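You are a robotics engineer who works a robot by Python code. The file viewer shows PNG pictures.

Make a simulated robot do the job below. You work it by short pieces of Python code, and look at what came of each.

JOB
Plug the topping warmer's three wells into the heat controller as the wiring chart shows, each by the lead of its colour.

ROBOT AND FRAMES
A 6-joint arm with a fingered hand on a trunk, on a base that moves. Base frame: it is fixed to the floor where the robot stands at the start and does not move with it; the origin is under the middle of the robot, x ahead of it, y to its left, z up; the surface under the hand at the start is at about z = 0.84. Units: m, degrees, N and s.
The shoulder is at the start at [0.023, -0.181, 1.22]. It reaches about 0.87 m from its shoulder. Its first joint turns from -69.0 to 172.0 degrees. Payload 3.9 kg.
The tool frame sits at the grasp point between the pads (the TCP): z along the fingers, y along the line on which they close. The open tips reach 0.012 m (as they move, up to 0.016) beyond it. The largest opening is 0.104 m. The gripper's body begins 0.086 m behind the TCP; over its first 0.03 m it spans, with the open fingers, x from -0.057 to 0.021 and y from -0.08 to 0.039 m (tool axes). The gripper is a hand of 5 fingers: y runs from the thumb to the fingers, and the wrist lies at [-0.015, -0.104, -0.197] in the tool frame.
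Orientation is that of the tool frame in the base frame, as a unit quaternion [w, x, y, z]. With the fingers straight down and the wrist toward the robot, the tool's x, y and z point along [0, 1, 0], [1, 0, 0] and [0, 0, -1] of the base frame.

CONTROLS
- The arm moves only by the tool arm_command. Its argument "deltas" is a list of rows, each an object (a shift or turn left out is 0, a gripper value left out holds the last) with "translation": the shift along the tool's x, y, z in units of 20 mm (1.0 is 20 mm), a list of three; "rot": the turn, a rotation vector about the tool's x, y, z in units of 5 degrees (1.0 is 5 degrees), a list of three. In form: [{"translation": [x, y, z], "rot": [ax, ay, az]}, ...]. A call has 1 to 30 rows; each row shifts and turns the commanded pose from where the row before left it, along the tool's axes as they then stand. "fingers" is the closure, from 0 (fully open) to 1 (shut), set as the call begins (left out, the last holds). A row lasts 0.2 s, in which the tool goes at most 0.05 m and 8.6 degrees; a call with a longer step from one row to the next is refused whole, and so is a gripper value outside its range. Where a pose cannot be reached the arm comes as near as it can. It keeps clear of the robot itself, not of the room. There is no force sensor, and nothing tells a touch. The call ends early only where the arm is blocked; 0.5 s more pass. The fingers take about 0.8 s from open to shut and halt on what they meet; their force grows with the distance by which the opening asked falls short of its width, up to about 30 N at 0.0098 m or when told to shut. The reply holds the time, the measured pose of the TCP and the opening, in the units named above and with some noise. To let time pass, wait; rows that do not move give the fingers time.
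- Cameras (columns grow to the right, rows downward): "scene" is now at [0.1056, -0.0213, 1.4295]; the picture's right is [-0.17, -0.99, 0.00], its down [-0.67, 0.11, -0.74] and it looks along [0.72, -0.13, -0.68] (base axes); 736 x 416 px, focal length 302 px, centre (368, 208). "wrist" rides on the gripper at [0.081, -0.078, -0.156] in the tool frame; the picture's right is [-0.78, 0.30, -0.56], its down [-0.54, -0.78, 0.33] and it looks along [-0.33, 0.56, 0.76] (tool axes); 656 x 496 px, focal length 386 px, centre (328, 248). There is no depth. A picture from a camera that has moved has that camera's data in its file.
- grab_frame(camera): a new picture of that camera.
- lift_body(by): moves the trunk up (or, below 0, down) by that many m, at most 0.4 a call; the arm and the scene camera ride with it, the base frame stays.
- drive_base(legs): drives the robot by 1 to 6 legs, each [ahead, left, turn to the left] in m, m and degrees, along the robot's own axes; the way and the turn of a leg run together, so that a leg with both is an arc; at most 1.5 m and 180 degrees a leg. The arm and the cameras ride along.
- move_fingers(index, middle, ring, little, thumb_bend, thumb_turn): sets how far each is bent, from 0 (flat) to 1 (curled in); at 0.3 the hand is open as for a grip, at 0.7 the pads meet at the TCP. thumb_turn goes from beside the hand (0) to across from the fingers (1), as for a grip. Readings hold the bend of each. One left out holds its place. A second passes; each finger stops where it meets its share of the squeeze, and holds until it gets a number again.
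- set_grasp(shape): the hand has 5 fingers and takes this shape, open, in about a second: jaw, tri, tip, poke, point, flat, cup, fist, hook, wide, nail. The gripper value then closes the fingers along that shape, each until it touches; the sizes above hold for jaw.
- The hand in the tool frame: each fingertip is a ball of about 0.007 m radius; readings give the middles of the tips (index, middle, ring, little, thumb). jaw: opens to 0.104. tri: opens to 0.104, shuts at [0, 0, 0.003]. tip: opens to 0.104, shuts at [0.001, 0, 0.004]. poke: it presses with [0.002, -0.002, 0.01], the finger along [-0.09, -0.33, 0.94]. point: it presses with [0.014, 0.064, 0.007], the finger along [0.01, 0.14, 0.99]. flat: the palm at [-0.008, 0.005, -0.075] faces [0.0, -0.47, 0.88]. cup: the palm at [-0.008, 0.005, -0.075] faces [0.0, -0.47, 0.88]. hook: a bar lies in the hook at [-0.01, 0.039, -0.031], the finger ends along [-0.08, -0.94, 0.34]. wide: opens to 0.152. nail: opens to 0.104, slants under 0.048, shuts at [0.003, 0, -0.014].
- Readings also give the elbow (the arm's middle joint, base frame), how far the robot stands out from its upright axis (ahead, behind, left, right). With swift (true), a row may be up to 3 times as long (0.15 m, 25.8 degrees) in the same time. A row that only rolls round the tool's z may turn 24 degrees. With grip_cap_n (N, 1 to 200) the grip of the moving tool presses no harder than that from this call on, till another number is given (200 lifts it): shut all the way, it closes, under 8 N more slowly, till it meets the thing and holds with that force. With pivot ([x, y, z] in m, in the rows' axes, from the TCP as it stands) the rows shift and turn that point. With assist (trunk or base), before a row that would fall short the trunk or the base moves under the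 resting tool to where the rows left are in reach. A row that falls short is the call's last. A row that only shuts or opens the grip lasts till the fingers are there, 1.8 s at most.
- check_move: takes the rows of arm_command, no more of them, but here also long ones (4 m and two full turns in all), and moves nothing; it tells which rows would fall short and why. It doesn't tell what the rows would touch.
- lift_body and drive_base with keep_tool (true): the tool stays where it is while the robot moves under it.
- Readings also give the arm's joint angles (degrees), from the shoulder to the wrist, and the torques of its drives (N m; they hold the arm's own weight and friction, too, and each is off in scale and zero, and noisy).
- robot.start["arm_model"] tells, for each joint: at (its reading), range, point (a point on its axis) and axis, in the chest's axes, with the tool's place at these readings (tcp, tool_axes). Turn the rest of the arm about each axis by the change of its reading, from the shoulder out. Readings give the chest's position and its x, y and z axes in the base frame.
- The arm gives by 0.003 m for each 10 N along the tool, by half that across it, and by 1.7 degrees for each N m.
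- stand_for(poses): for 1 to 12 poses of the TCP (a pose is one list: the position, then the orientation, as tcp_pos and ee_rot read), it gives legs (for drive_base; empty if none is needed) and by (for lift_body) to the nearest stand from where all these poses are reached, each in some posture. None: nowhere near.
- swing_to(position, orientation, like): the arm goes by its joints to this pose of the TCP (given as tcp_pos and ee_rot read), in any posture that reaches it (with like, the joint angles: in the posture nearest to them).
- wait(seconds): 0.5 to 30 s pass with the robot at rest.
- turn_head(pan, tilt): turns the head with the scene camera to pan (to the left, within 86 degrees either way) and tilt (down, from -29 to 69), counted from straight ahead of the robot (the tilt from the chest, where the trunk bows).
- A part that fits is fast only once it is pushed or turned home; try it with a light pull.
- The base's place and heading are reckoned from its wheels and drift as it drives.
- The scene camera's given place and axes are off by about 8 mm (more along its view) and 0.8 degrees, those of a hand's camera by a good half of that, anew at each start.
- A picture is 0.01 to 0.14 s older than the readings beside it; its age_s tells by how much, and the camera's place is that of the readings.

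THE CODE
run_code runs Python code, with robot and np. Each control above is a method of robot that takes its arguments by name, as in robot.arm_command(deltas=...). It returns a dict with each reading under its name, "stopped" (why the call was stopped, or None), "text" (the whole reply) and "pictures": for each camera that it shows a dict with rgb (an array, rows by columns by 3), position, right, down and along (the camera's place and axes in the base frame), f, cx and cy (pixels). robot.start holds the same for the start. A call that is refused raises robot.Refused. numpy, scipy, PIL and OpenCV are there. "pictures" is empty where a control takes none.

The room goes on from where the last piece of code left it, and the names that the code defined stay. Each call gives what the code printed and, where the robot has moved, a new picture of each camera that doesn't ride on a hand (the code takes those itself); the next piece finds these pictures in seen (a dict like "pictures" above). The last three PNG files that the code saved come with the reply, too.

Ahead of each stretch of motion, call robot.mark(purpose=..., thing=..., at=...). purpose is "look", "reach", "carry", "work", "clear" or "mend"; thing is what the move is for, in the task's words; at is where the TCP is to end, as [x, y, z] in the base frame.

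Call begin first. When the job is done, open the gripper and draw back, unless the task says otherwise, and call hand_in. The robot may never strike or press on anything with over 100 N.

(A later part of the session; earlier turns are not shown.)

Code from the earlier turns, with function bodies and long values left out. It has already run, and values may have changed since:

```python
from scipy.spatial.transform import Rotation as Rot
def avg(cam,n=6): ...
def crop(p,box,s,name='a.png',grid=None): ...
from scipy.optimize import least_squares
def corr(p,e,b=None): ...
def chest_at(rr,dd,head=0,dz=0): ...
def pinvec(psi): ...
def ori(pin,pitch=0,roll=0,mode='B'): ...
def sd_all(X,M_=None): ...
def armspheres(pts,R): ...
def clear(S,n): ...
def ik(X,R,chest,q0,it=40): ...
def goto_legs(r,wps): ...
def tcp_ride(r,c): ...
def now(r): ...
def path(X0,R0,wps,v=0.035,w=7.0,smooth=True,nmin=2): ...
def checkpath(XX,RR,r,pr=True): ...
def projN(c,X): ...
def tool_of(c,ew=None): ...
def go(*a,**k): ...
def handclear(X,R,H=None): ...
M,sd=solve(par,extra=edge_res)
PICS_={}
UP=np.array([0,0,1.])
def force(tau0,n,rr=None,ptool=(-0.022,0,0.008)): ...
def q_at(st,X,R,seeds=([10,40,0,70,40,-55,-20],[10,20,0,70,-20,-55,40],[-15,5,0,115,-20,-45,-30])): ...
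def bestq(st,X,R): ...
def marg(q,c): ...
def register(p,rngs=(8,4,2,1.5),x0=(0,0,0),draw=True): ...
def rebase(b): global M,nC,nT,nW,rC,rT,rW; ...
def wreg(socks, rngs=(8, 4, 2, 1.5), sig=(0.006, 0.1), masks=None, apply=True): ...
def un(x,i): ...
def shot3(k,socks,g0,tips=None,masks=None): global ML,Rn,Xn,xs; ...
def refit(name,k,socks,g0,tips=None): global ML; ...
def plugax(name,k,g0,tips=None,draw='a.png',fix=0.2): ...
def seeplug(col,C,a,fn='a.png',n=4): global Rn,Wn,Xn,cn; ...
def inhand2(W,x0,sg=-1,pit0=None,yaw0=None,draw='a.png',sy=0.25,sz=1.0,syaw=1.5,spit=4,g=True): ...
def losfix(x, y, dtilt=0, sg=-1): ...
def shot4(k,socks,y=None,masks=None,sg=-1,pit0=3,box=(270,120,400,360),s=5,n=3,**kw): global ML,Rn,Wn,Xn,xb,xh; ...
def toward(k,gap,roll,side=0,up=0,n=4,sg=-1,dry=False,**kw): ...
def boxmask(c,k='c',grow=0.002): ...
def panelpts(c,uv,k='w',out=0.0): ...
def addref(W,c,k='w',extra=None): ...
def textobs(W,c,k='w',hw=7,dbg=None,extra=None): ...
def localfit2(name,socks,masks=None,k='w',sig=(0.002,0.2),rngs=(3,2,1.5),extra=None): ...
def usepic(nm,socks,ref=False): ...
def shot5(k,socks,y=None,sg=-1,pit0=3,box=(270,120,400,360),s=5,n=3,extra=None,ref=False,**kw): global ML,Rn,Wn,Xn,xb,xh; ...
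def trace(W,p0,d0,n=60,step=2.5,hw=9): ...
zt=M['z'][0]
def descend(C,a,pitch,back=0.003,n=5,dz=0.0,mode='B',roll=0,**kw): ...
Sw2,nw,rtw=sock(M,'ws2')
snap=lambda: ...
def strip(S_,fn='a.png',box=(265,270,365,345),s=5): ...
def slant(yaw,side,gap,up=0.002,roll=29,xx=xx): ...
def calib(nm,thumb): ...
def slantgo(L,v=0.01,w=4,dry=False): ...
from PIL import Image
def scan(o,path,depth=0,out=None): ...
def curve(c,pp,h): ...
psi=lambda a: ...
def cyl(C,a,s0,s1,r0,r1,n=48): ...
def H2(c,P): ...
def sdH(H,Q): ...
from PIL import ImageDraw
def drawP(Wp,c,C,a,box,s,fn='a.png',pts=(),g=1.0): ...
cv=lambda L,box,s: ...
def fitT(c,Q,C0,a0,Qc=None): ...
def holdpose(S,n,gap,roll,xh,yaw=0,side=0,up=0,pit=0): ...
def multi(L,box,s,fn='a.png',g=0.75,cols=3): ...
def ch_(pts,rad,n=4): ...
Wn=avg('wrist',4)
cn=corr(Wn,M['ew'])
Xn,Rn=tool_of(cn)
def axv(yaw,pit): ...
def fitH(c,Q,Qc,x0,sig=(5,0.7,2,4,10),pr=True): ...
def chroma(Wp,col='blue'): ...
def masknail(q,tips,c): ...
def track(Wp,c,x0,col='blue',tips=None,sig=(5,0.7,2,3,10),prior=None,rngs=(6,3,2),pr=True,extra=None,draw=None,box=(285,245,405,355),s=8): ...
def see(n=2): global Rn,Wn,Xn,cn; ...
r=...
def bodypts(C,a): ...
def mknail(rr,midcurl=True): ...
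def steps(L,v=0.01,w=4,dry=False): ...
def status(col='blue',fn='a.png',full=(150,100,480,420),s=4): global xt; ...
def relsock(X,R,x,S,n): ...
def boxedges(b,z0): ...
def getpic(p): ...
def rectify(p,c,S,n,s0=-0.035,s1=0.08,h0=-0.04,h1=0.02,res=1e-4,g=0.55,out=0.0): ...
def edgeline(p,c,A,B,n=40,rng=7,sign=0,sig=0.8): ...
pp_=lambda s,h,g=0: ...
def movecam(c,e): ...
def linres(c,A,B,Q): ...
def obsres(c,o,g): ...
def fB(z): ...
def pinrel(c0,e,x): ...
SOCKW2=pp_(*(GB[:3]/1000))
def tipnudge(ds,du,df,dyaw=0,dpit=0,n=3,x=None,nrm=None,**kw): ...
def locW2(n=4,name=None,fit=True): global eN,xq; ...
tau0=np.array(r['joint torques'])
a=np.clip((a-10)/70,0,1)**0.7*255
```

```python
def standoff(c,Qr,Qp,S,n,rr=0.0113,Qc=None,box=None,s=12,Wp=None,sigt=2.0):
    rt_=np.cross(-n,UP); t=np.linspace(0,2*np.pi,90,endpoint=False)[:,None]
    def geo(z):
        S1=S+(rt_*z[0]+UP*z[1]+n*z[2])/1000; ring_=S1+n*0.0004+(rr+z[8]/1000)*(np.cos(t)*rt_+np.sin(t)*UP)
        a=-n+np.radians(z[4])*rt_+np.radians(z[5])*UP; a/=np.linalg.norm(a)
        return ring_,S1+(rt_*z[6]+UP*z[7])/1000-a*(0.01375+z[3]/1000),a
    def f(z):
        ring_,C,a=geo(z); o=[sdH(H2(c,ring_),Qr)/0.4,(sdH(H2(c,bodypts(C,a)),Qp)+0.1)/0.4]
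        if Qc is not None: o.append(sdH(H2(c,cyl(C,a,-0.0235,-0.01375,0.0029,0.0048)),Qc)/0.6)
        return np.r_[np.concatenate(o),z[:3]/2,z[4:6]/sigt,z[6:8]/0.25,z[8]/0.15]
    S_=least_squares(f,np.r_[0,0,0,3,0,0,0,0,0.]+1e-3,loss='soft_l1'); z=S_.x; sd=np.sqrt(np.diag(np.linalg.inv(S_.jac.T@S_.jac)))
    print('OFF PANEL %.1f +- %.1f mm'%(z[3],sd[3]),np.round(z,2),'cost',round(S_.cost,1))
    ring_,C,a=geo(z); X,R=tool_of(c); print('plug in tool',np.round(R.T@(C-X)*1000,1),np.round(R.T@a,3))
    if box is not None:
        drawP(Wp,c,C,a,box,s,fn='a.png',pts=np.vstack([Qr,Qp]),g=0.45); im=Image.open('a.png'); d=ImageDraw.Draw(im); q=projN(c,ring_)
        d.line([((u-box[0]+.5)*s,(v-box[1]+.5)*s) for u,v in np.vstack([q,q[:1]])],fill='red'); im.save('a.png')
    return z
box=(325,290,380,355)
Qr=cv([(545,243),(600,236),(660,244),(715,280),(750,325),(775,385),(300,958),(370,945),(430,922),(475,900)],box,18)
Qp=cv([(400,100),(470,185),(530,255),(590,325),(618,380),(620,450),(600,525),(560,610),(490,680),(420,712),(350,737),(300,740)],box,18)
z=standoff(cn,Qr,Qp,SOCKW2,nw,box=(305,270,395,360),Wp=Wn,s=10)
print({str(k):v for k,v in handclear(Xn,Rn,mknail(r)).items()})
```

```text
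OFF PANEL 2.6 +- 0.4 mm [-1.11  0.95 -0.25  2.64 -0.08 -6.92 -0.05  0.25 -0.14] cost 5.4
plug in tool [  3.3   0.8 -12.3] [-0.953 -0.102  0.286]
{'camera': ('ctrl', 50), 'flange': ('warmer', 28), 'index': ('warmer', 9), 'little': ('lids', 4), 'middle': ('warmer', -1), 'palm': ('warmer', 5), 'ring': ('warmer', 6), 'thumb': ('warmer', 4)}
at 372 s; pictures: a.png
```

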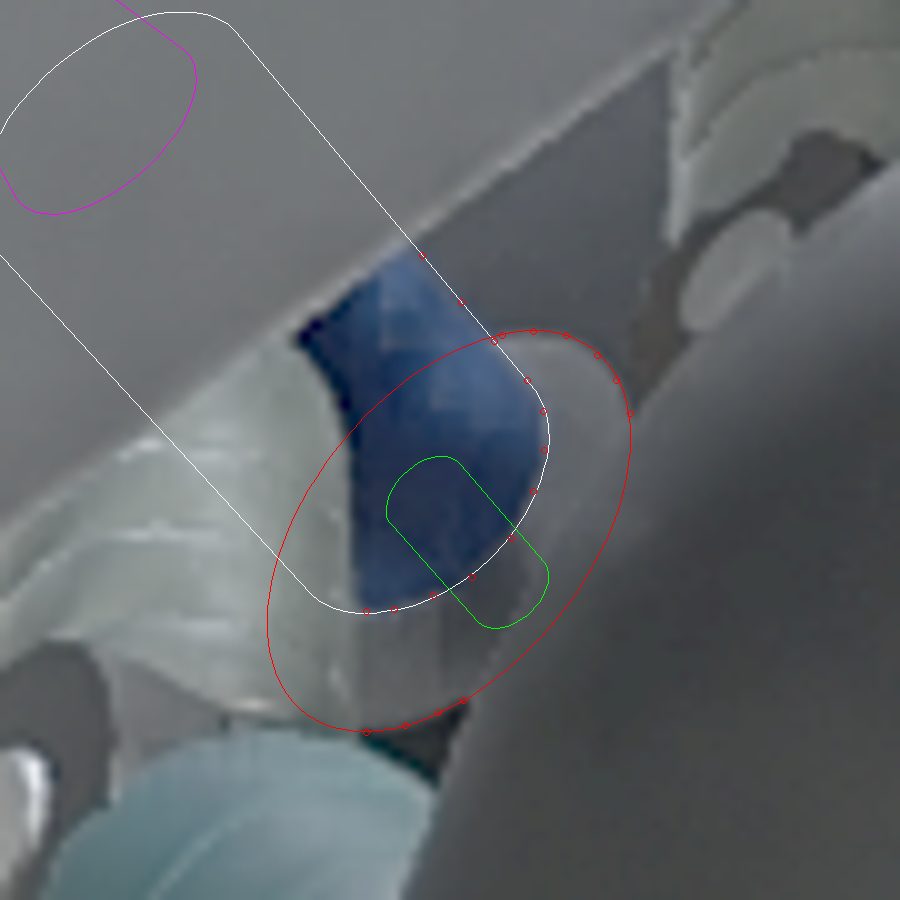

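```python
xq=np.array([3.3,0.8,-12.3,-5,16.5])
tipnudge(0,0,3.5,dpit=3,n=5)
see(8); PICS_['N7']=Wn
print(r['time_s'],r['fingertips'],r['joint torques']); force(tau0,nw)
def enh(Wp,box,s,lo=10,hi=80,fn='a.png',g=0.7):
    a=Wp['rgb'][box[1]:box[3],box[0]:box[2]].astype(float); a=np.clip((a-lo)/(hi-lo),0,1)**g*255
    Image.fromarray(a.astype(np.uint8)).resize(((box[2]-box[0])*s,(box[3]-box[1])*s),Image.BICUBIC).save(fn)
enh(Wn,(310,285,380,355),16)
```

```text
373.1 None 0.009 [10.93, 10.63, 0.25, 5.1, -1.62, 0.37, -0.21] [0.0025, 0.014, -0.0119] [0.0075, -0.0101, -0.015] []
373.1 [[0.0025, 0.014, -0.0119], [-0.009, -0.0034, -0.0583], [-0.0321, 0.0931, -0.0208], [-0.0518, 0.0724, -0.034], [0.0075, -0.0101, -0.015]] [10.93, 10.63, 0.25, 5.1, -1.62, 0.37, -0.21]
hand pushes: in 11.0 right 1.3 up 0.5 N sd [1.2 2.7 1.3]
at 373 s; pictures: scene, a.png
```

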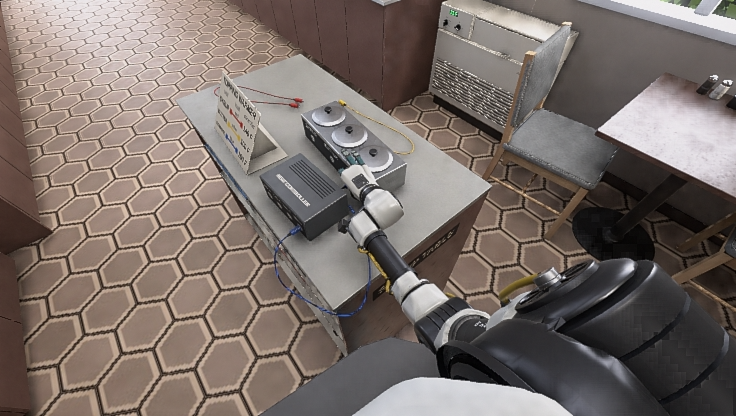

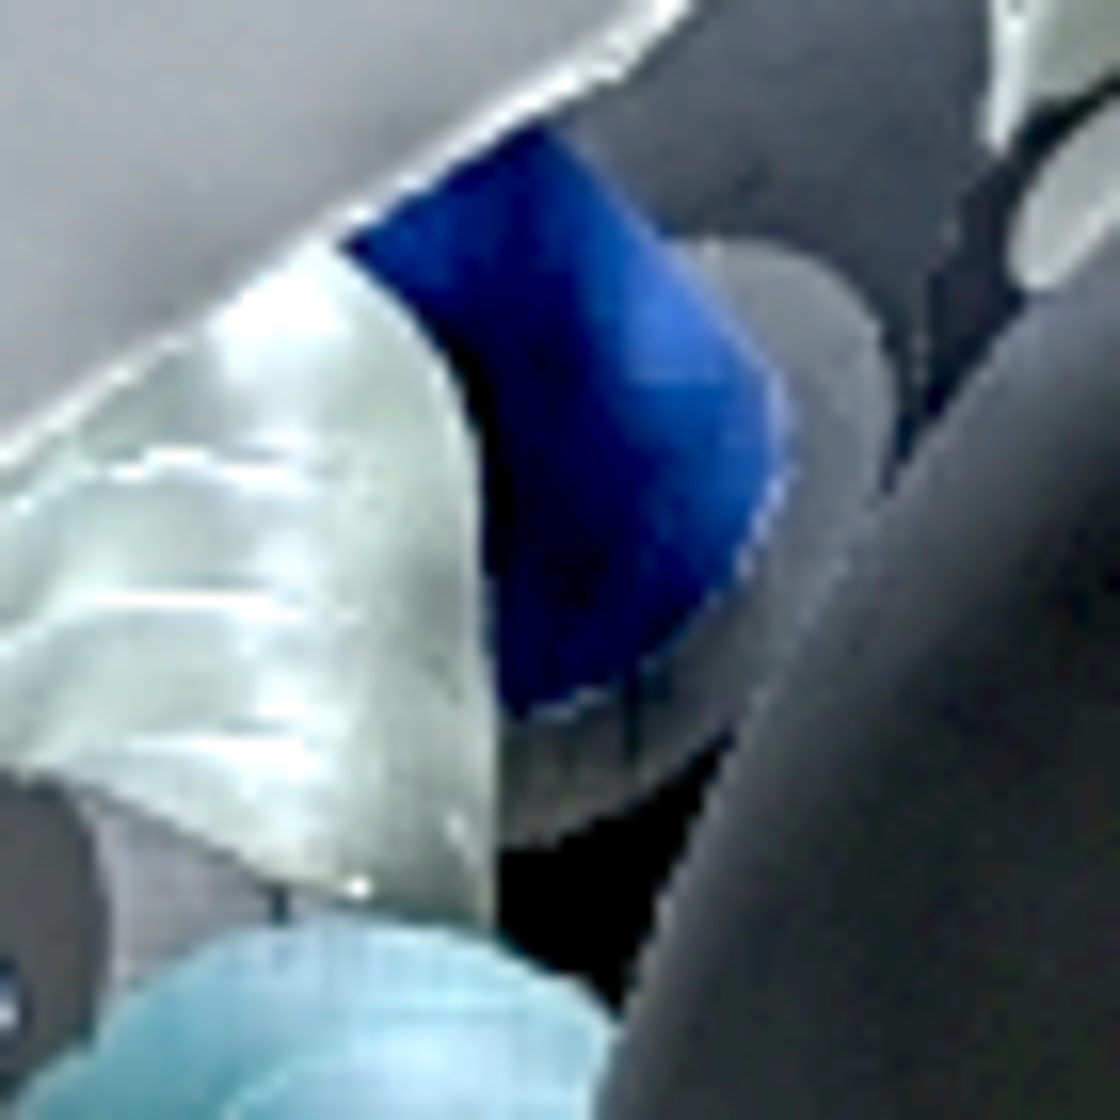

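```python
box=(310,285,380,355)
Qr=cv([(680,243),(740,236),(800,250),(850,285),(882,335),(895,400),(888,470),(725,742),(660,790),(590,825),(520,848)],box,16)
Qp=cv([(565,135),(620,200),(680,265),(735,330),(775,385),(788,440),(775,510),(735,580),(690,635),(630,678),(570,705),(515,718)],box,16)
z=standoff(cn,Qr,Qp,SOCKW2,nw,box=(300,270,390,360),Wp=Wn,s=10)
print({str(k):v for k,v in handclear(Xn,Rn,mknail(r)).items()})
```

```text
OFF PANEL 0.5 +- 0.4 mm [-0.3  -0.54 -1.2   0.49  0.54 -2.62 -0.07  0.28 -0.16] cost 3.0
plug in tool [  3.5   1.5 -11.4] [-0.96  -0.1    0.263]
{'camera': ('ctrl', 51), 'flange': ('warmer', 29), 'index': ('warmer', 5), 'little': ('lids', 4), 'middle': ('warmer', -2), 'palm': ('warmer', 4), 'ring': ('warmer', 5), 'thumb': ('warmer', 0)}
at 373 s; pictures: a.png
```

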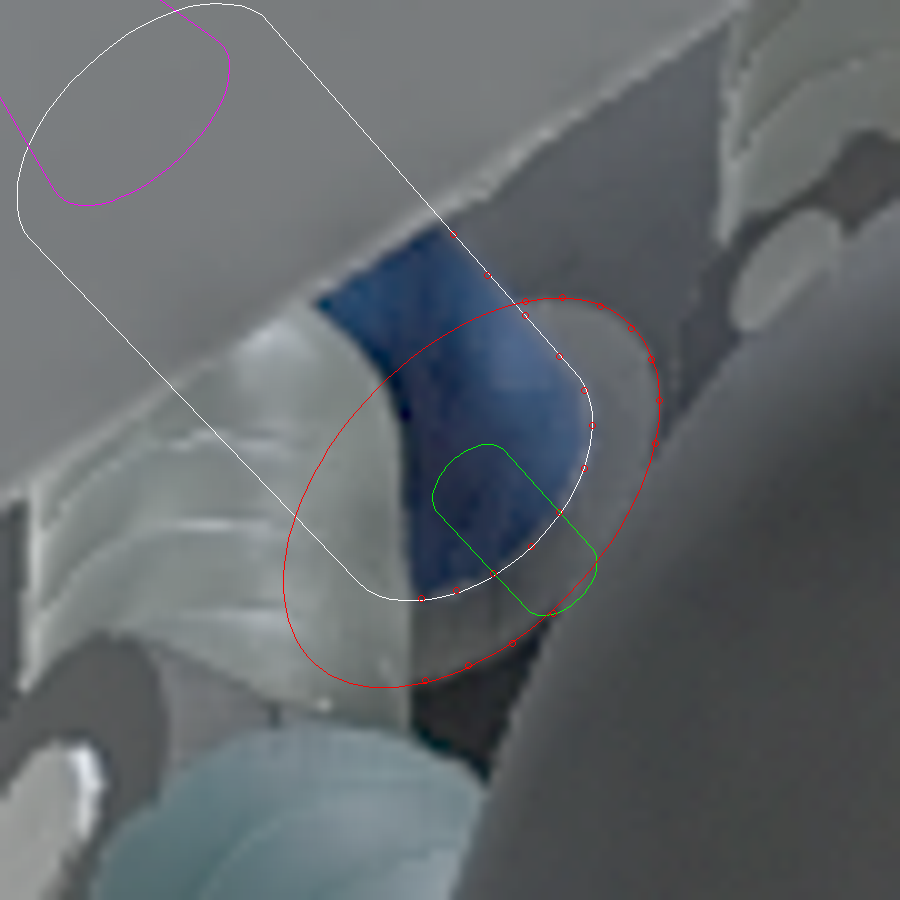

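```python
tipnudge(0,0,1.5,n=2); force(tau0,nw)
tipnudge(0,0,-10.5,n=6)
see(8); PICS_['N8']=Wn
print(r['time_s'],r['fingertips'],r['joint torques']); force(tau0,nw)
enh(Wn,(310,285,380,355),16)
```

```text
373.5 None 0.009 [10.6, 11.8, 0.19, 5.01, -1.72, 0.46, -0.19] [0.0025, 0.014, -0.0119] [0.0075, -0.0101, -0.015] []
hand pushes: in 11.7 right 1.2 up 0.7 N sd [1.2 2.7 1.3]
375.1 None 0.009 [9.81, 1.6, 0.24, 5.35, -0.77, 1.06, 0.03] [0.0025, 0.014, -0.0119] [0.0046, -0.0099, -0.0139] []
375.1 [[0.0025, 0.014, -0.0119], [-0.0086, -0.003, -0.0592], [-0.0321, 0.0931, -0.0208], [-0.0518, 0.0724, -0.034], [0.0046, -0.0099, -0.0139]] [9.81, 1.6, 0.24, 5.35, -0.77, 1.06, 0.03]
hand pushes: in -0.3 right 0.3 up -0.2 N sd [1.2 2.7 1.3]
at 375 s; pictures: scene, a.png
```

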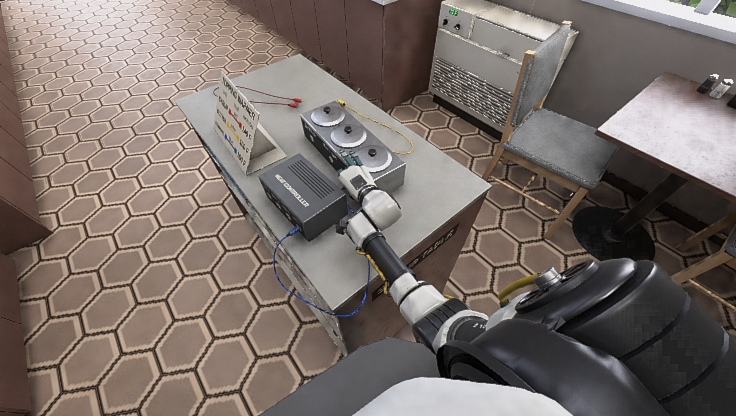

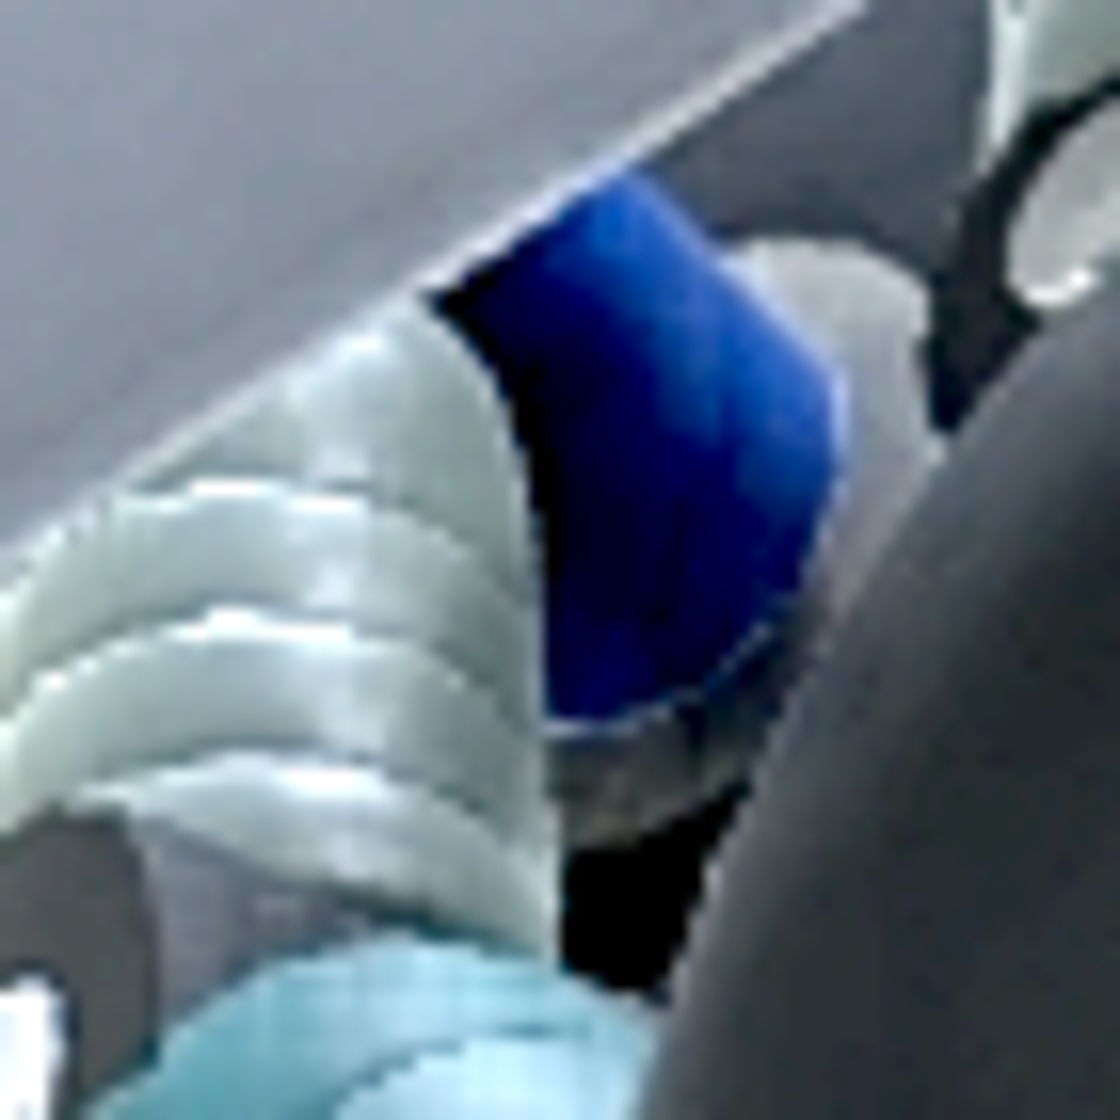

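```python
tipnudge(0,0,-3.0,n=3)
see(8); PICS_['N9']=Wn
print(r['time_s'],r['fingertips'],r['joint torques']); force(tau0,nw)
enh(Wn,(310,285,380,355),16)
```

```text
376.1 None 0.009 [9.72, 0.29, 0.22, 5.71, -0.57, 1.45, 0.09] [0.0025, 0.014, -0.0119] [0.0044, -0.0108, -0.0136] []
376.1 [[0.0025, 0.014, -0.0119], [-0.0086, -0.003, -0.0592], [-0.0321, 0.0931, -0.0208], [-0.0518, 0.0724, -0.034], [0.0044, -0.0108, -0.0136]] [9.72, 0.29, 0.22, 5.71, -0.57, 1.45, 0.09]
hand pushes: in -2.8 right -0.9 up -0.0 N sd [1.2 2.7 1.3]
at 376 s; pictures: scene, a.png
```

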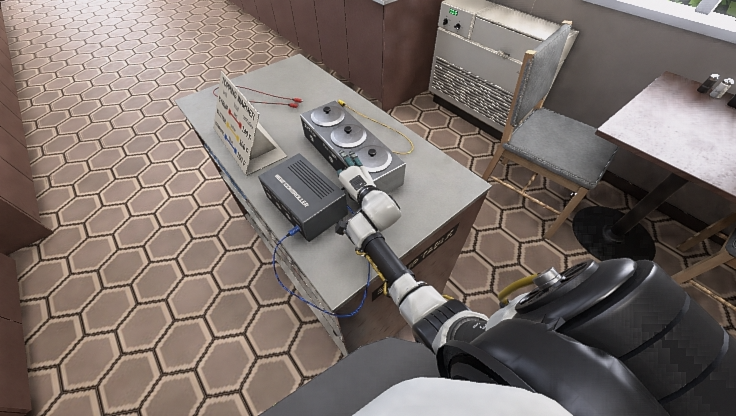

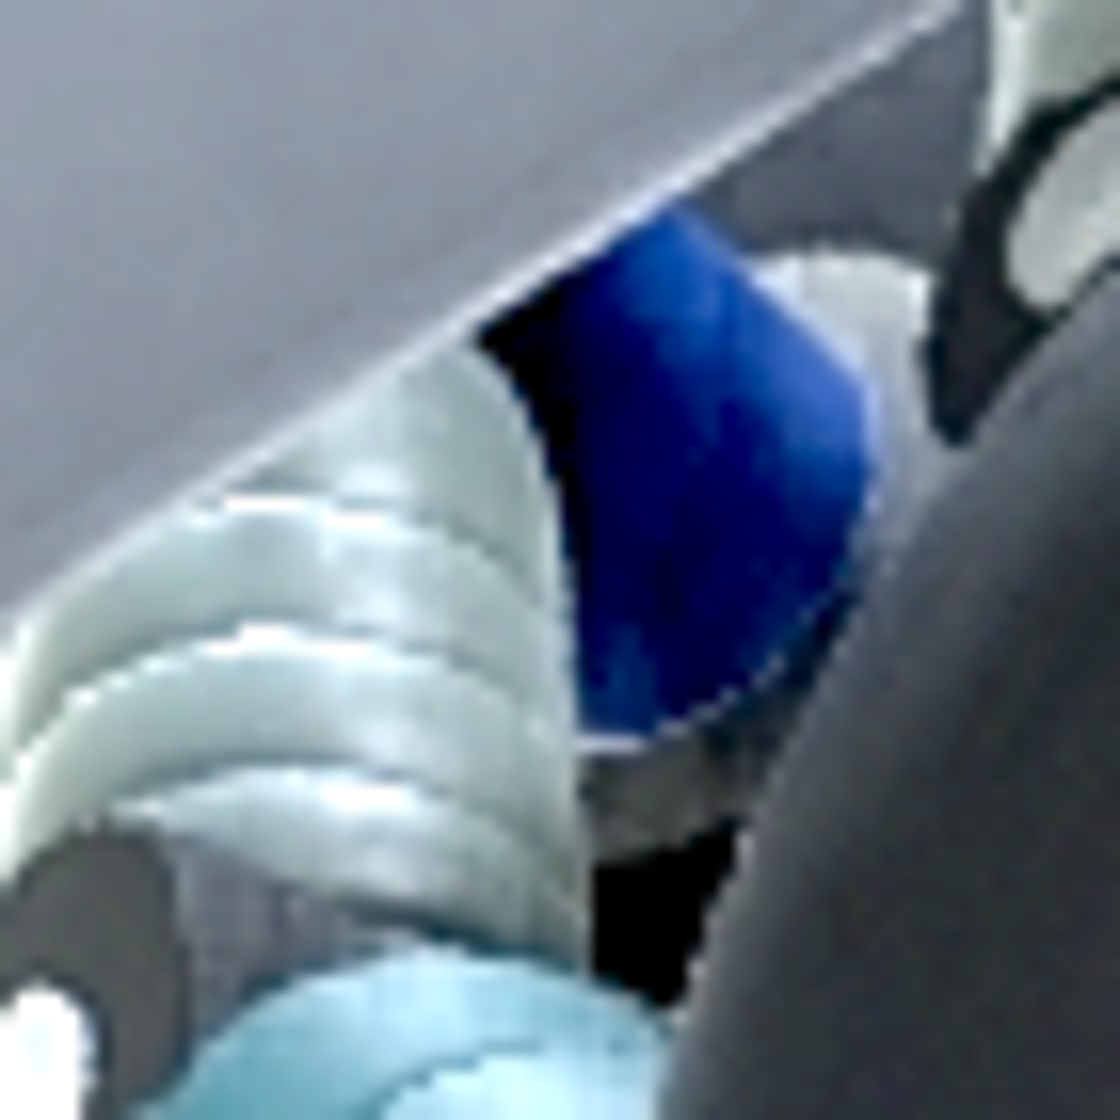

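```python
X,R=now(r)
idn=ch_([(0.006,0.022,-0.082),(0.006,0.038,-0.04),(0.006,0.036,-0.016),(0.006,0.026,0.005)],[0.011,0.0095,0.009,0.007])
thn=ch_([(0.003,-0.035,-0.095),(0.003,-0.042,-0.06),(0.002,-0.046,-0.035),(0.001,-0.039,-0.009),(0,-0.021,0.0035)],[0.018,0.017,0.012,0.010,0.0075])
H0=mknail(r); nm=np.array(H0[1]); keep=~np.isin(nm,['index','thumb'])
HREL=(np.vstack([H0[0][keep],idn,thn]),list(nm[keep])+['index']*len(idn)+['thumb']*len(thn))
X0=X-nw*0.002
up1=-R[:,2]; up1=up1-nw*(up1@nw)*0.6; up1/=np.linalg.norm(up1)
R2=Rot.from_rotvec(np.radians(-rtw*6+UP*5)).as_matrix()@R
w=[(X0+up1*0.028,R),(X0+up1*0.04+UP*0.04,R2),(X0+up1*0.05+UP*0.11+rtw*0.02,ori(pinvec(-15),8,20))]
print({str(k):v for k,v in handclear(X0,R,HREL).items() if v[1]<12})
XX,RR=path(X0,R,w,v=0.012,w=6)[:2]
for a,b in zip(XX,RR): print(round(a[2]-zt,3),{str(k):v for k,v in handclear(a,b,HREL).items() if v[1]<12})
HAND=HREL; go(w,v=0.015,w=6,dry=True)
```

```text
{'index': ('warmer', 8), 'little': ('lids', 3), 'middle': ('warmer', -1), 'palm': ('warmer', 2), 'ring': ('warmer', 3), 'thumb': ('warmer', -2)}
0.028 {'index': ('warmer', 8), 'little': ('lids', 3), 'middle': ('warmer', -1), 'palm': ('warmer', 2), 'ring': ('warmer', 3), 'thumb': ('warmer', -2)}
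0.031 {'index': ('warmer', 8), 'little': ('lids', 7), 'middle': ('warmer', 0), 'palm': ('warmer', 6), 'ring': ('warmer', 7), 'thumb': ('warmer', -1)}
0.039 {'index': ('warmer', 9), 'middle': ('warmer', 1), 'thumb': ('warmer', 0)}
0.048 {'index': ('warmer', 10), 'middle': ('warmer', 2), 'thumb': ('warmer', 1)}
0.058 {'index': ('warmer', 11), 'middle': ('warmer', 2), 'thumb': ('warmer', 1)}
0.069 {'index': ('warmer', 11), 'middle': ('warmer', 8), 'thumb': ('warmer', 1)}
0.081 {'thumb': ('warmer', 1)}
0.092 {'thumb': ('warmer', 1)}
0.103 {'thumb': ('warmer', 0)}
0.114 {'thumb': ('warmer', 3)}
0.125 {}
0.135 {}
0.146 {}
0.156 {}
0.167 {}
0.175 {}
0.179 {}
rows 13 ikerr 0.0 arm (0.038, 'warmer', 'wrist', 0) hand (0.0, 'warmer', 'thumb', 0) 
 qmin [  7.   6.   0.  71. -13. -61. -15.] qmax [ 12.  25.   0. 108.  33. -12.   6.] dqmax 7.0
every row is in reach
at 376 s; pictures: scene
```

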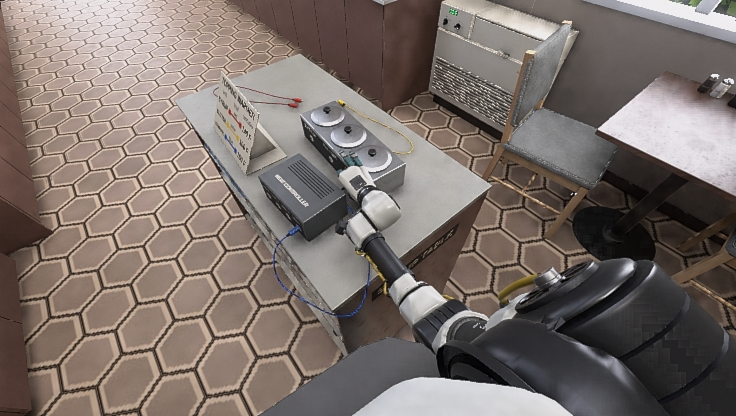

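```python
robot.mark(purpose='clear',thing='blue plug in COMPOTE',at=list(map(float,w[-1][0])))
r=robot.move_fingers(index=0.55)
print(r['time_s'],r['opening'],r['bend'],r['fingertips'],r['tcp_pos'],r['joint torques']); force(tau0,nw)
see(3); Image.fromarray((255*(Wn['rgb']/255.)**0.55).astype(np.uint8)).crop((230,200,450,420)).resize((1100,1100),Image.BICUBIC).save('a.png')
```

```text
377.5 0.0167 [0.67, 1.0, 0.05, 0.06, 1.0, 1.0] [[0.0038, 0.0207, -0.0061], [-0.0086, -0.003, -0.0592], [-0.0321, 0.0931, -0.0208], [-0.0518, 0.0724, -0.034], [0.0031, -0.0102, -0.015]] [0.7616, 0.0687, 0.8708] [10.65, 3.25, 0.22, 5.53, -0.99, 1.26, 0.05]
hand pushes: in 1.2 right -1.2 up 0.2 N sd [1.2 2.7 1.3]
at 377 s; pictures: scene, a.png
```

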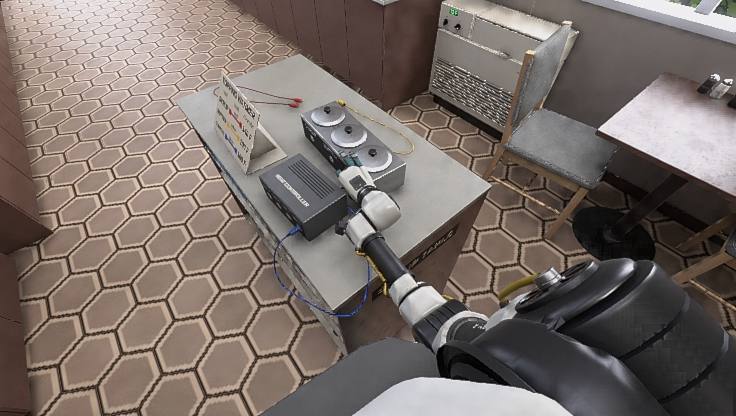

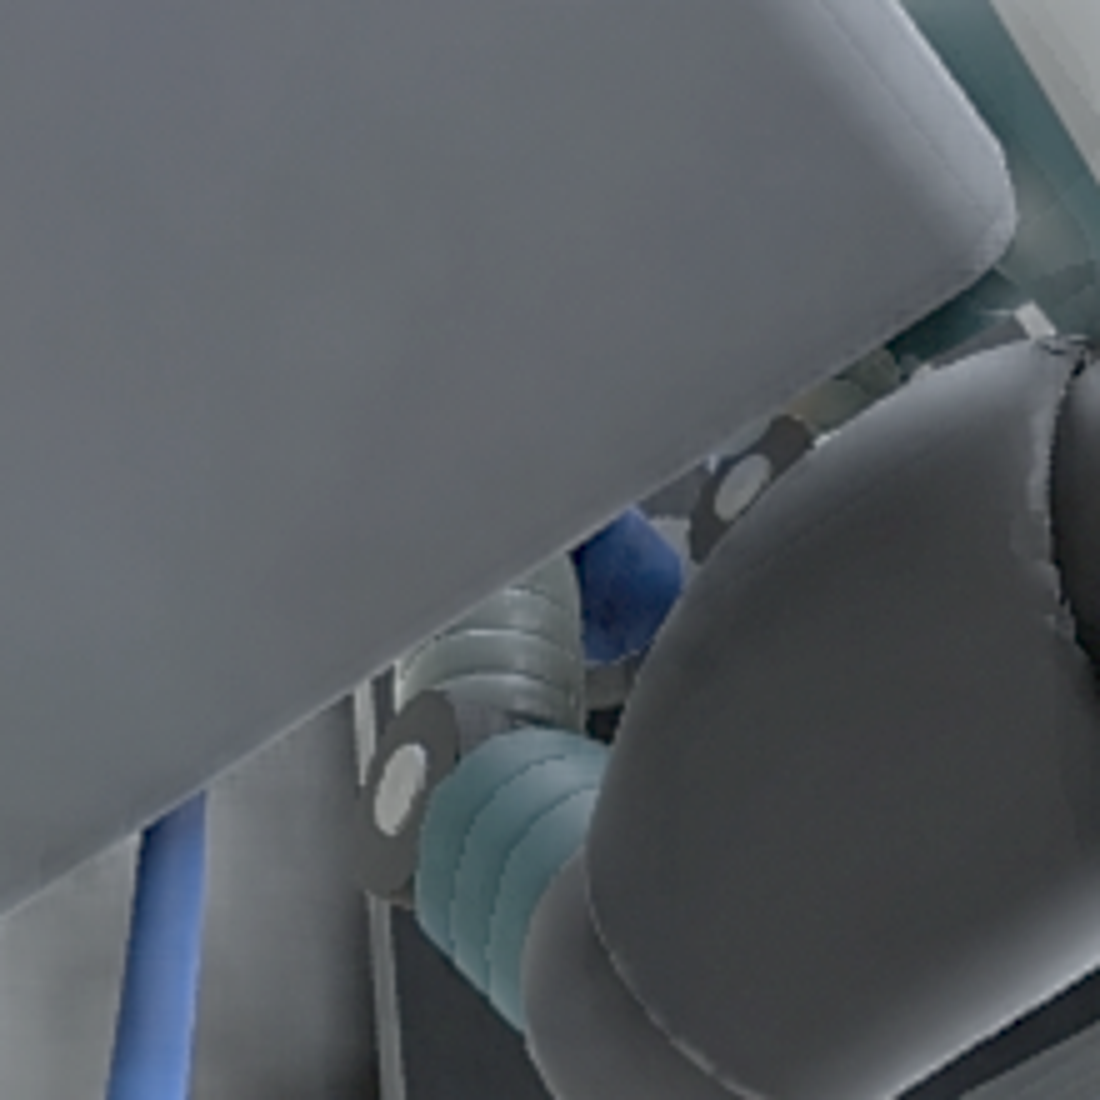

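```python
r=robot.move_fingers(index=0.55)
print(r['time_s'],r['opening'],r['bend'],r['fingertips'])
X,R=now(r)
up1=-R[:,2]; up1=up1-nw*(up1@nw)*0.3; up1/=np.linalg.norm(up1)
R2=Rot.from_rotvec(np.radians(-rtw*6+UP*5)).as_matrix()@R
w=[(X+up1*0.01-R[:,1]*0.002,R),(X+up1*0.028,R),(X+up1*0.04+UP*0.04,R2),(X+up1*0.05+UP*0.10+rtw*0.015,ori(pinvec(-8),6,20))]
HAND=mknail(r); go(w,v=0.012,w=5)
print(r['bend'],r['fingertips'])
see(6); PICS_['N10']=Wn
Image.fromarray((255*(Wn['rgb']/255.)**0.7).astype(np.uint8)).resize((1312,992),Image.BICUBIC).save('a.png')
```

```text
378.8 0.0149 [0.67, 1.0, 0.05, 0.06, 1.0, 1.0] [[0.0056, 0.0161, 0.0003], [-0.0086, -0.003, -0.0592], [-0.0321, 0.0931, -0.0208], [-0.0518, 0.0724, -0.034], [0.0031, -0.0102, -0.015]]
rows 15 ikerr 0.1 arm (0.039, 'warmer', 'wrist', 0) hand (0.003, 'warmer', 'middle', 0) 
 qmin [  6.   6.   0.  71. -13. -61.  -9.] qmax [ 12.  20.   0. 107.  25. -12.   6.] dqmax 6.0
{'stopped': None, 'time_s': 382.3, 'tcp_pos': [0.7833, 0.1059, 1.0102], 'ee_rot': [0.172, 0.981, -0.069, -0.06], 'opening': 0.0258, 'bend': [0.55, 1.0, 0.05, 0.06, 1.0, 1.0], 'joint angles': [12.1, 19.4, 0.0, 107.7, 24.4, -61.4, -9.4], 'joint torques': [9.61, 5.66, 0.16, 4.52, -0.66, 0.96, 0.06], 'chest position': [1.2731, 0.5375, 1.3414]}
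!! ["joints allow a turn about the tool's z of: [150.0, -100.0]"]
 err mm [ 0.1 -0.  -1.7] deg [-0.25 -0.21  0.13]
[0.55, 1.0, 0.05, 0.06, 1.0, 1.0] [[0.0051, 0.0262, 0.0036], [-0.0086, -0.003, -0.0592], [-0.0321, 0.0931, -0.0208], [-0.0518, 0.0724, -0.034], [0.0031, -0.0102, -0.015]]
at 382 s; pictures: scene, a.png
```

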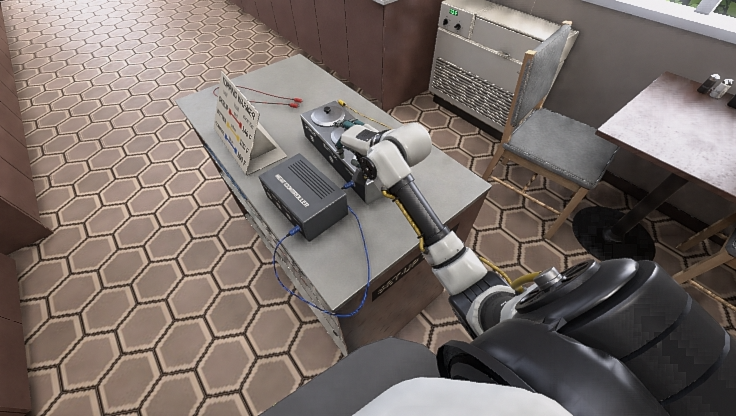

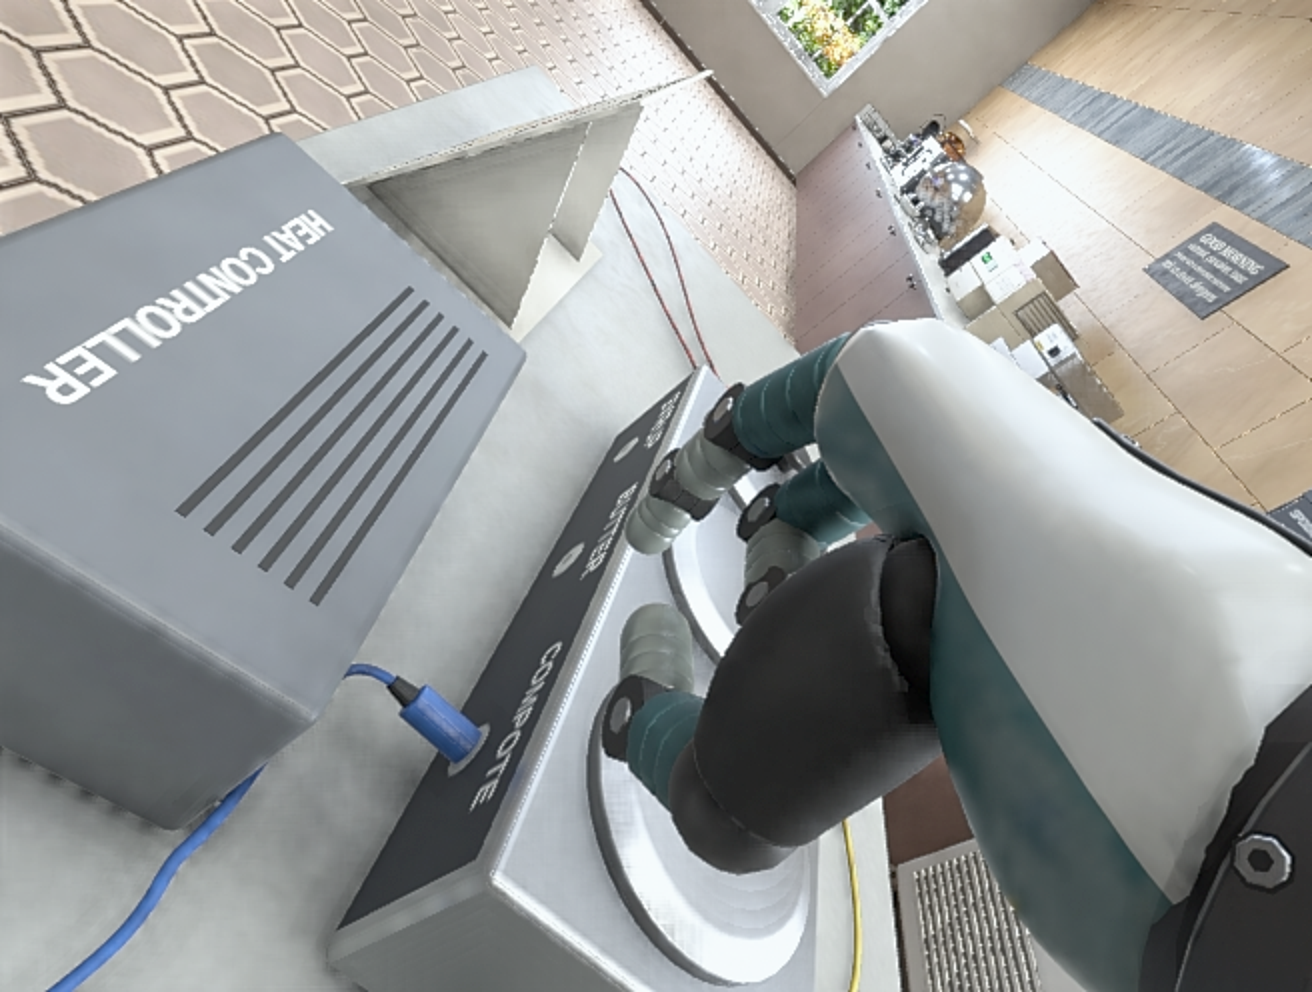

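```python
enh(Wn,(180,325,260,400),14,lo=0,hi=200,g=0.7)
```

```text
at 382 s; pictures: a.png
```

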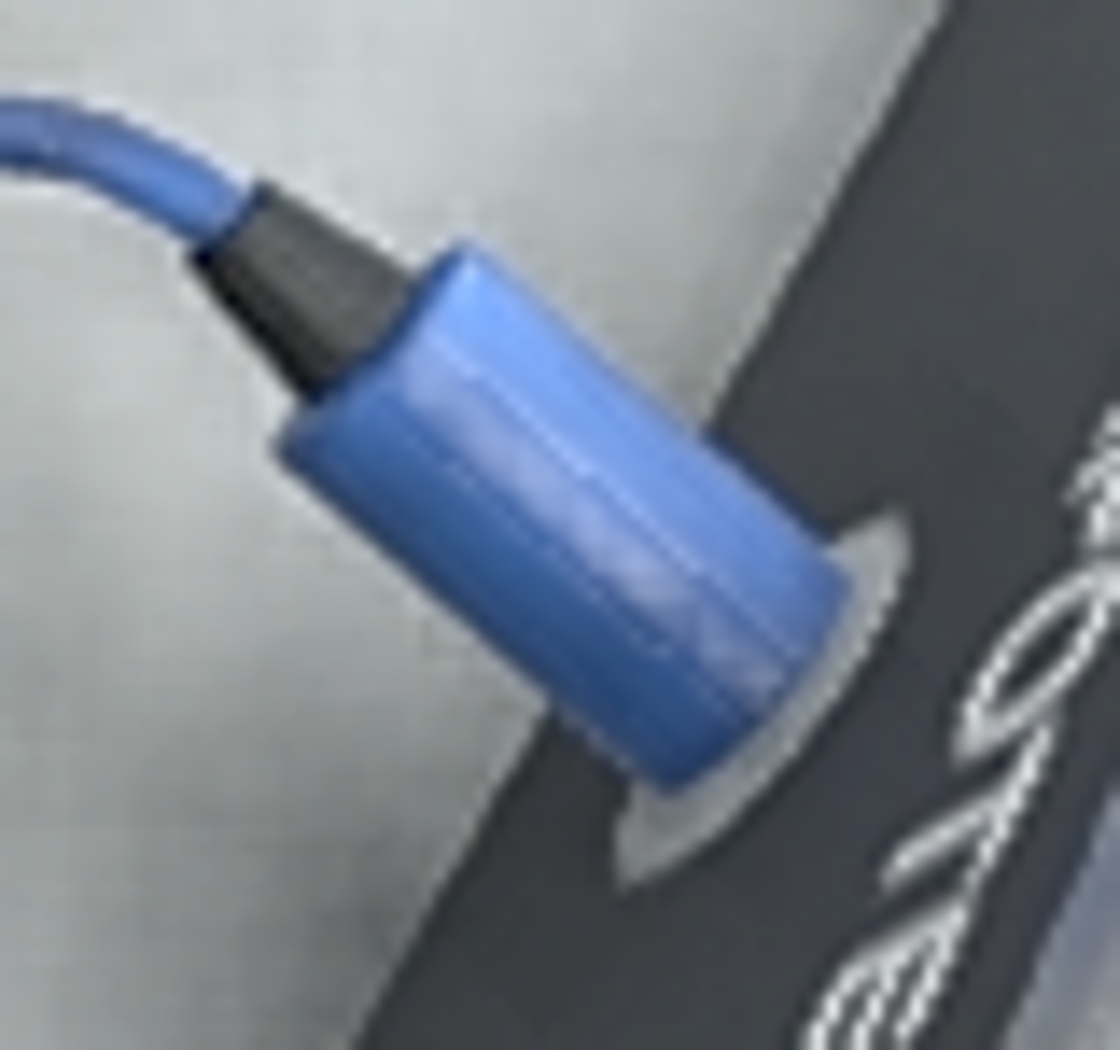

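```python
box=(180,325,260,400)
Qr=cv([(830,548),(870,522),(900,515),(912,550),(880,630),(820,720),(750,805),(680,868),(630,886),(615,850),(625,800)],box,14)
Qp=cv([(470,240),(560,320),(650,395),(740,470),(820,545),(850,585),(825,650),(770,715),(710,770),(670,792),(630,772),(545,700),(450,612),(360,530),(272,450)],box,14)
z=standoff(cn,Qr,Qp,SOCKW2,nw,Qc=cv([(262,182),(185,258)],box,14))
Sn=avg('scene',4); cs_=corr(Sn,M['es'])
crop(Sn,(160,40,500,260),5,'s.png')
import dis
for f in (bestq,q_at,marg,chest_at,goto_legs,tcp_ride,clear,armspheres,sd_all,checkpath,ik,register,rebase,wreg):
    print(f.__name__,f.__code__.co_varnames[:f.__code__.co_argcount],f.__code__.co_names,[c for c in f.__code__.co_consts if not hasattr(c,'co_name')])
print(robot.start['arm_model'])
```

```text
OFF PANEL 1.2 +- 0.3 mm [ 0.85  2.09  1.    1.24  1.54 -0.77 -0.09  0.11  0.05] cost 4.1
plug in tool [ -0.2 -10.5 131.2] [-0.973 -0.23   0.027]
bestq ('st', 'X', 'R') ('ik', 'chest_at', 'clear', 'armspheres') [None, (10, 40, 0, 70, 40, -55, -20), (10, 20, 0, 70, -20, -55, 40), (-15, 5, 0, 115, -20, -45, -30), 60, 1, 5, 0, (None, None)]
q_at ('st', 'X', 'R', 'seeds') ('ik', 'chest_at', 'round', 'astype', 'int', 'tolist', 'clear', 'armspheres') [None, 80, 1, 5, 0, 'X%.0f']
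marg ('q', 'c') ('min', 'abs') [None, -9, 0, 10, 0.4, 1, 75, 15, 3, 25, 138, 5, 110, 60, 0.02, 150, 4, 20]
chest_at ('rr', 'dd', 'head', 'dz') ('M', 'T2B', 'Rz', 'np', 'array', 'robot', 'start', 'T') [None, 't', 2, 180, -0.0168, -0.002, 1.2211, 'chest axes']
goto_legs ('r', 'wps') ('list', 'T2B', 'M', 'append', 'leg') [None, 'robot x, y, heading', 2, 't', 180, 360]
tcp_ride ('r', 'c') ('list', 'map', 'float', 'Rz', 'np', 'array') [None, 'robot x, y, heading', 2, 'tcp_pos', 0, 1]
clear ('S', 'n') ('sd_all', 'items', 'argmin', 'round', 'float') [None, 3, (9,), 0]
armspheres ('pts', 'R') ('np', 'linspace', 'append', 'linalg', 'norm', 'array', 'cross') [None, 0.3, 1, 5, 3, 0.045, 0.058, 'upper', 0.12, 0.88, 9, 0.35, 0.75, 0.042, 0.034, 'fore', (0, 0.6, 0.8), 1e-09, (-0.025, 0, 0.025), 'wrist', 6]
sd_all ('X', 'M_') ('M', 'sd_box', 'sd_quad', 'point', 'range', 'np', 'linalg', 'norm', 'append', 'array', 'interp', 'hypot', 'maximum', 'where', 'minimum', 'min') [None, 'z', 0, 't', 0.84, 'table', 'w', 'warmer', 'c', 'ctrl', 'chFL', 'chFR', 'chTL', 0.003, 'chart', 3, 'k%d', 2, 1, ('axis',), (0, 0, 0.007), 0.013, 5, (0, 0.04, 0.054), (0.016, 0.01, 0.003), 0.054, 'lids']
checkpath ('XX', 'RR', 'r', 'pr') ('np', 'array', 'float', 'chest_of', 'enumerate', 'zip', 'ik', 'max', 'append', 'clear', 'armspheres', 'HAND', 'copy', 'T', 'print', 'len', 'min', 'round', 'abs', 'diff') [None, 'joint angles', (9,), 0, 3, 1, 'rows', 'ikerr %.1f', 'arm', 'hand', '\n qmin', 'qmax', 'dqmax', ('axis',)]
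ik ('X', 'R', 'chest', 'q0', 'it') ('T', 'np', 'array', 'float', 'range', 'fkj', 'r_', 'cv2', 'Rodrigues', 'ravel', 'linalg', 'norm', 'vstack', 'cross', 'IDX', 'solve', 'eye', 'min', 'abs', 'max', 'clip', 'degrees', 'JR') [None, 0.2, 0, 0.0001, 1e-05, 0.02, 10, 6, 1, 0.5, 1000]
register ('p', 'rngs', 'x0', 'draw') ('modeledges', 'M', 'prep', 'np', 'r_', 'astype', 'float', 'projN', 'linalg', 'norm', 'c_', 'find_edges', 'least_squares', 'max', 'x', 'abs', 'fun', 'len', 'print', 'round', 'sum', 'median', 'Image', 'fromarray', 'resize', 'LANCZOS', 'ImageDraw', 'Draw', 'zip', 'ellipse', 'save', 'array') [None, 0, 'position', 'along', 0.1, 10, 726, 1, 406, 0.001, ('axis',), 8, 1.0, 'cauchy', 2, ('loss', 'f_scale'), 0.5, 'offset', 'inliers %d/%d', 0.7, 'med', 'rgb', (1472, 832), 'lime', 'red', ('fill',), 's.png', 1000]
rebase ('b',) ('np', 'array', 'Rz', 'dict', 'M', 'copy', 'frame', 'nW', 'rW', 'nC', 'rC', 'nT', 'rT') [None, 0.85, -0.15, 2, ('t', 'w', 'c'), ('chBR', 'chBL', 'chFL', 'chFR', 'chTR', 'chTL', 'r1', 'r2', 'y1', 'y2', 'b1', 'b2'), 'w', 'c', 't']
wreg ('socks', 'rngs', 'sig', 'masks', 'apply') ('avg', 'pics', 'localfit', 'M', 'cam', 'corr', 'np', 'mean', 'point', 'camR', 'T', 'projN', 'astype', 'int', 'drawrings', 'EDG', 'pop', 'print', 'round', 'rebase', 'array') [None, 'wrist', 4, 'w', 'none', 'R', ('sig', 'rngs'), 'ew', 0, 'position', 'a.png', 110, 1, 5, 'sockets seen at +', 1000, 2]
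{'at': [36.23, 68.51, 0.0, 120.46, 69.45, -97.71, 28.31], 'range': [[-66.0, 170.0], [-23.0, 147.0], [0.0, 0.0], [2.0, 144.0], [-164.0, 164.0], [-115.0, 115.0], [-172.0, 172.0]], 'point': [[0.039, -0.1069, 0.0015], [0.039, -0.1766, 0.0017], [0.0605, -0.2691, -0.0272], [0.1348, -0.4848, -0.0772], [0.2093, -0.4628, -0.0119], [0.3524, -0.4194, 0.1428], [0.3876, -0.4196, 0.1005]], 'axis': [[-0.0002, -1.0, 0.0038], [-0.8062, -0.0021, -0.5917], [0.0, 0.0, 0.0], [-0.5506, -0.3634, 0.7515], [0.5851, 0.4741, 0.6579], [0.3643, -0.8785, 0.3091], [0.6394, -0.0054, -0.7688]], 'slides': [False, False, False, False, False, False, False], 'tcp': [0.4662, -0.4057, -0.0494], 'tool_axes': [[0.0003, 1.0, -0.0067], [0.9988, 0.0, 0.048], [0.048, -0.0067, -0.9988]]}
at 382 s; pictures: s.png
```

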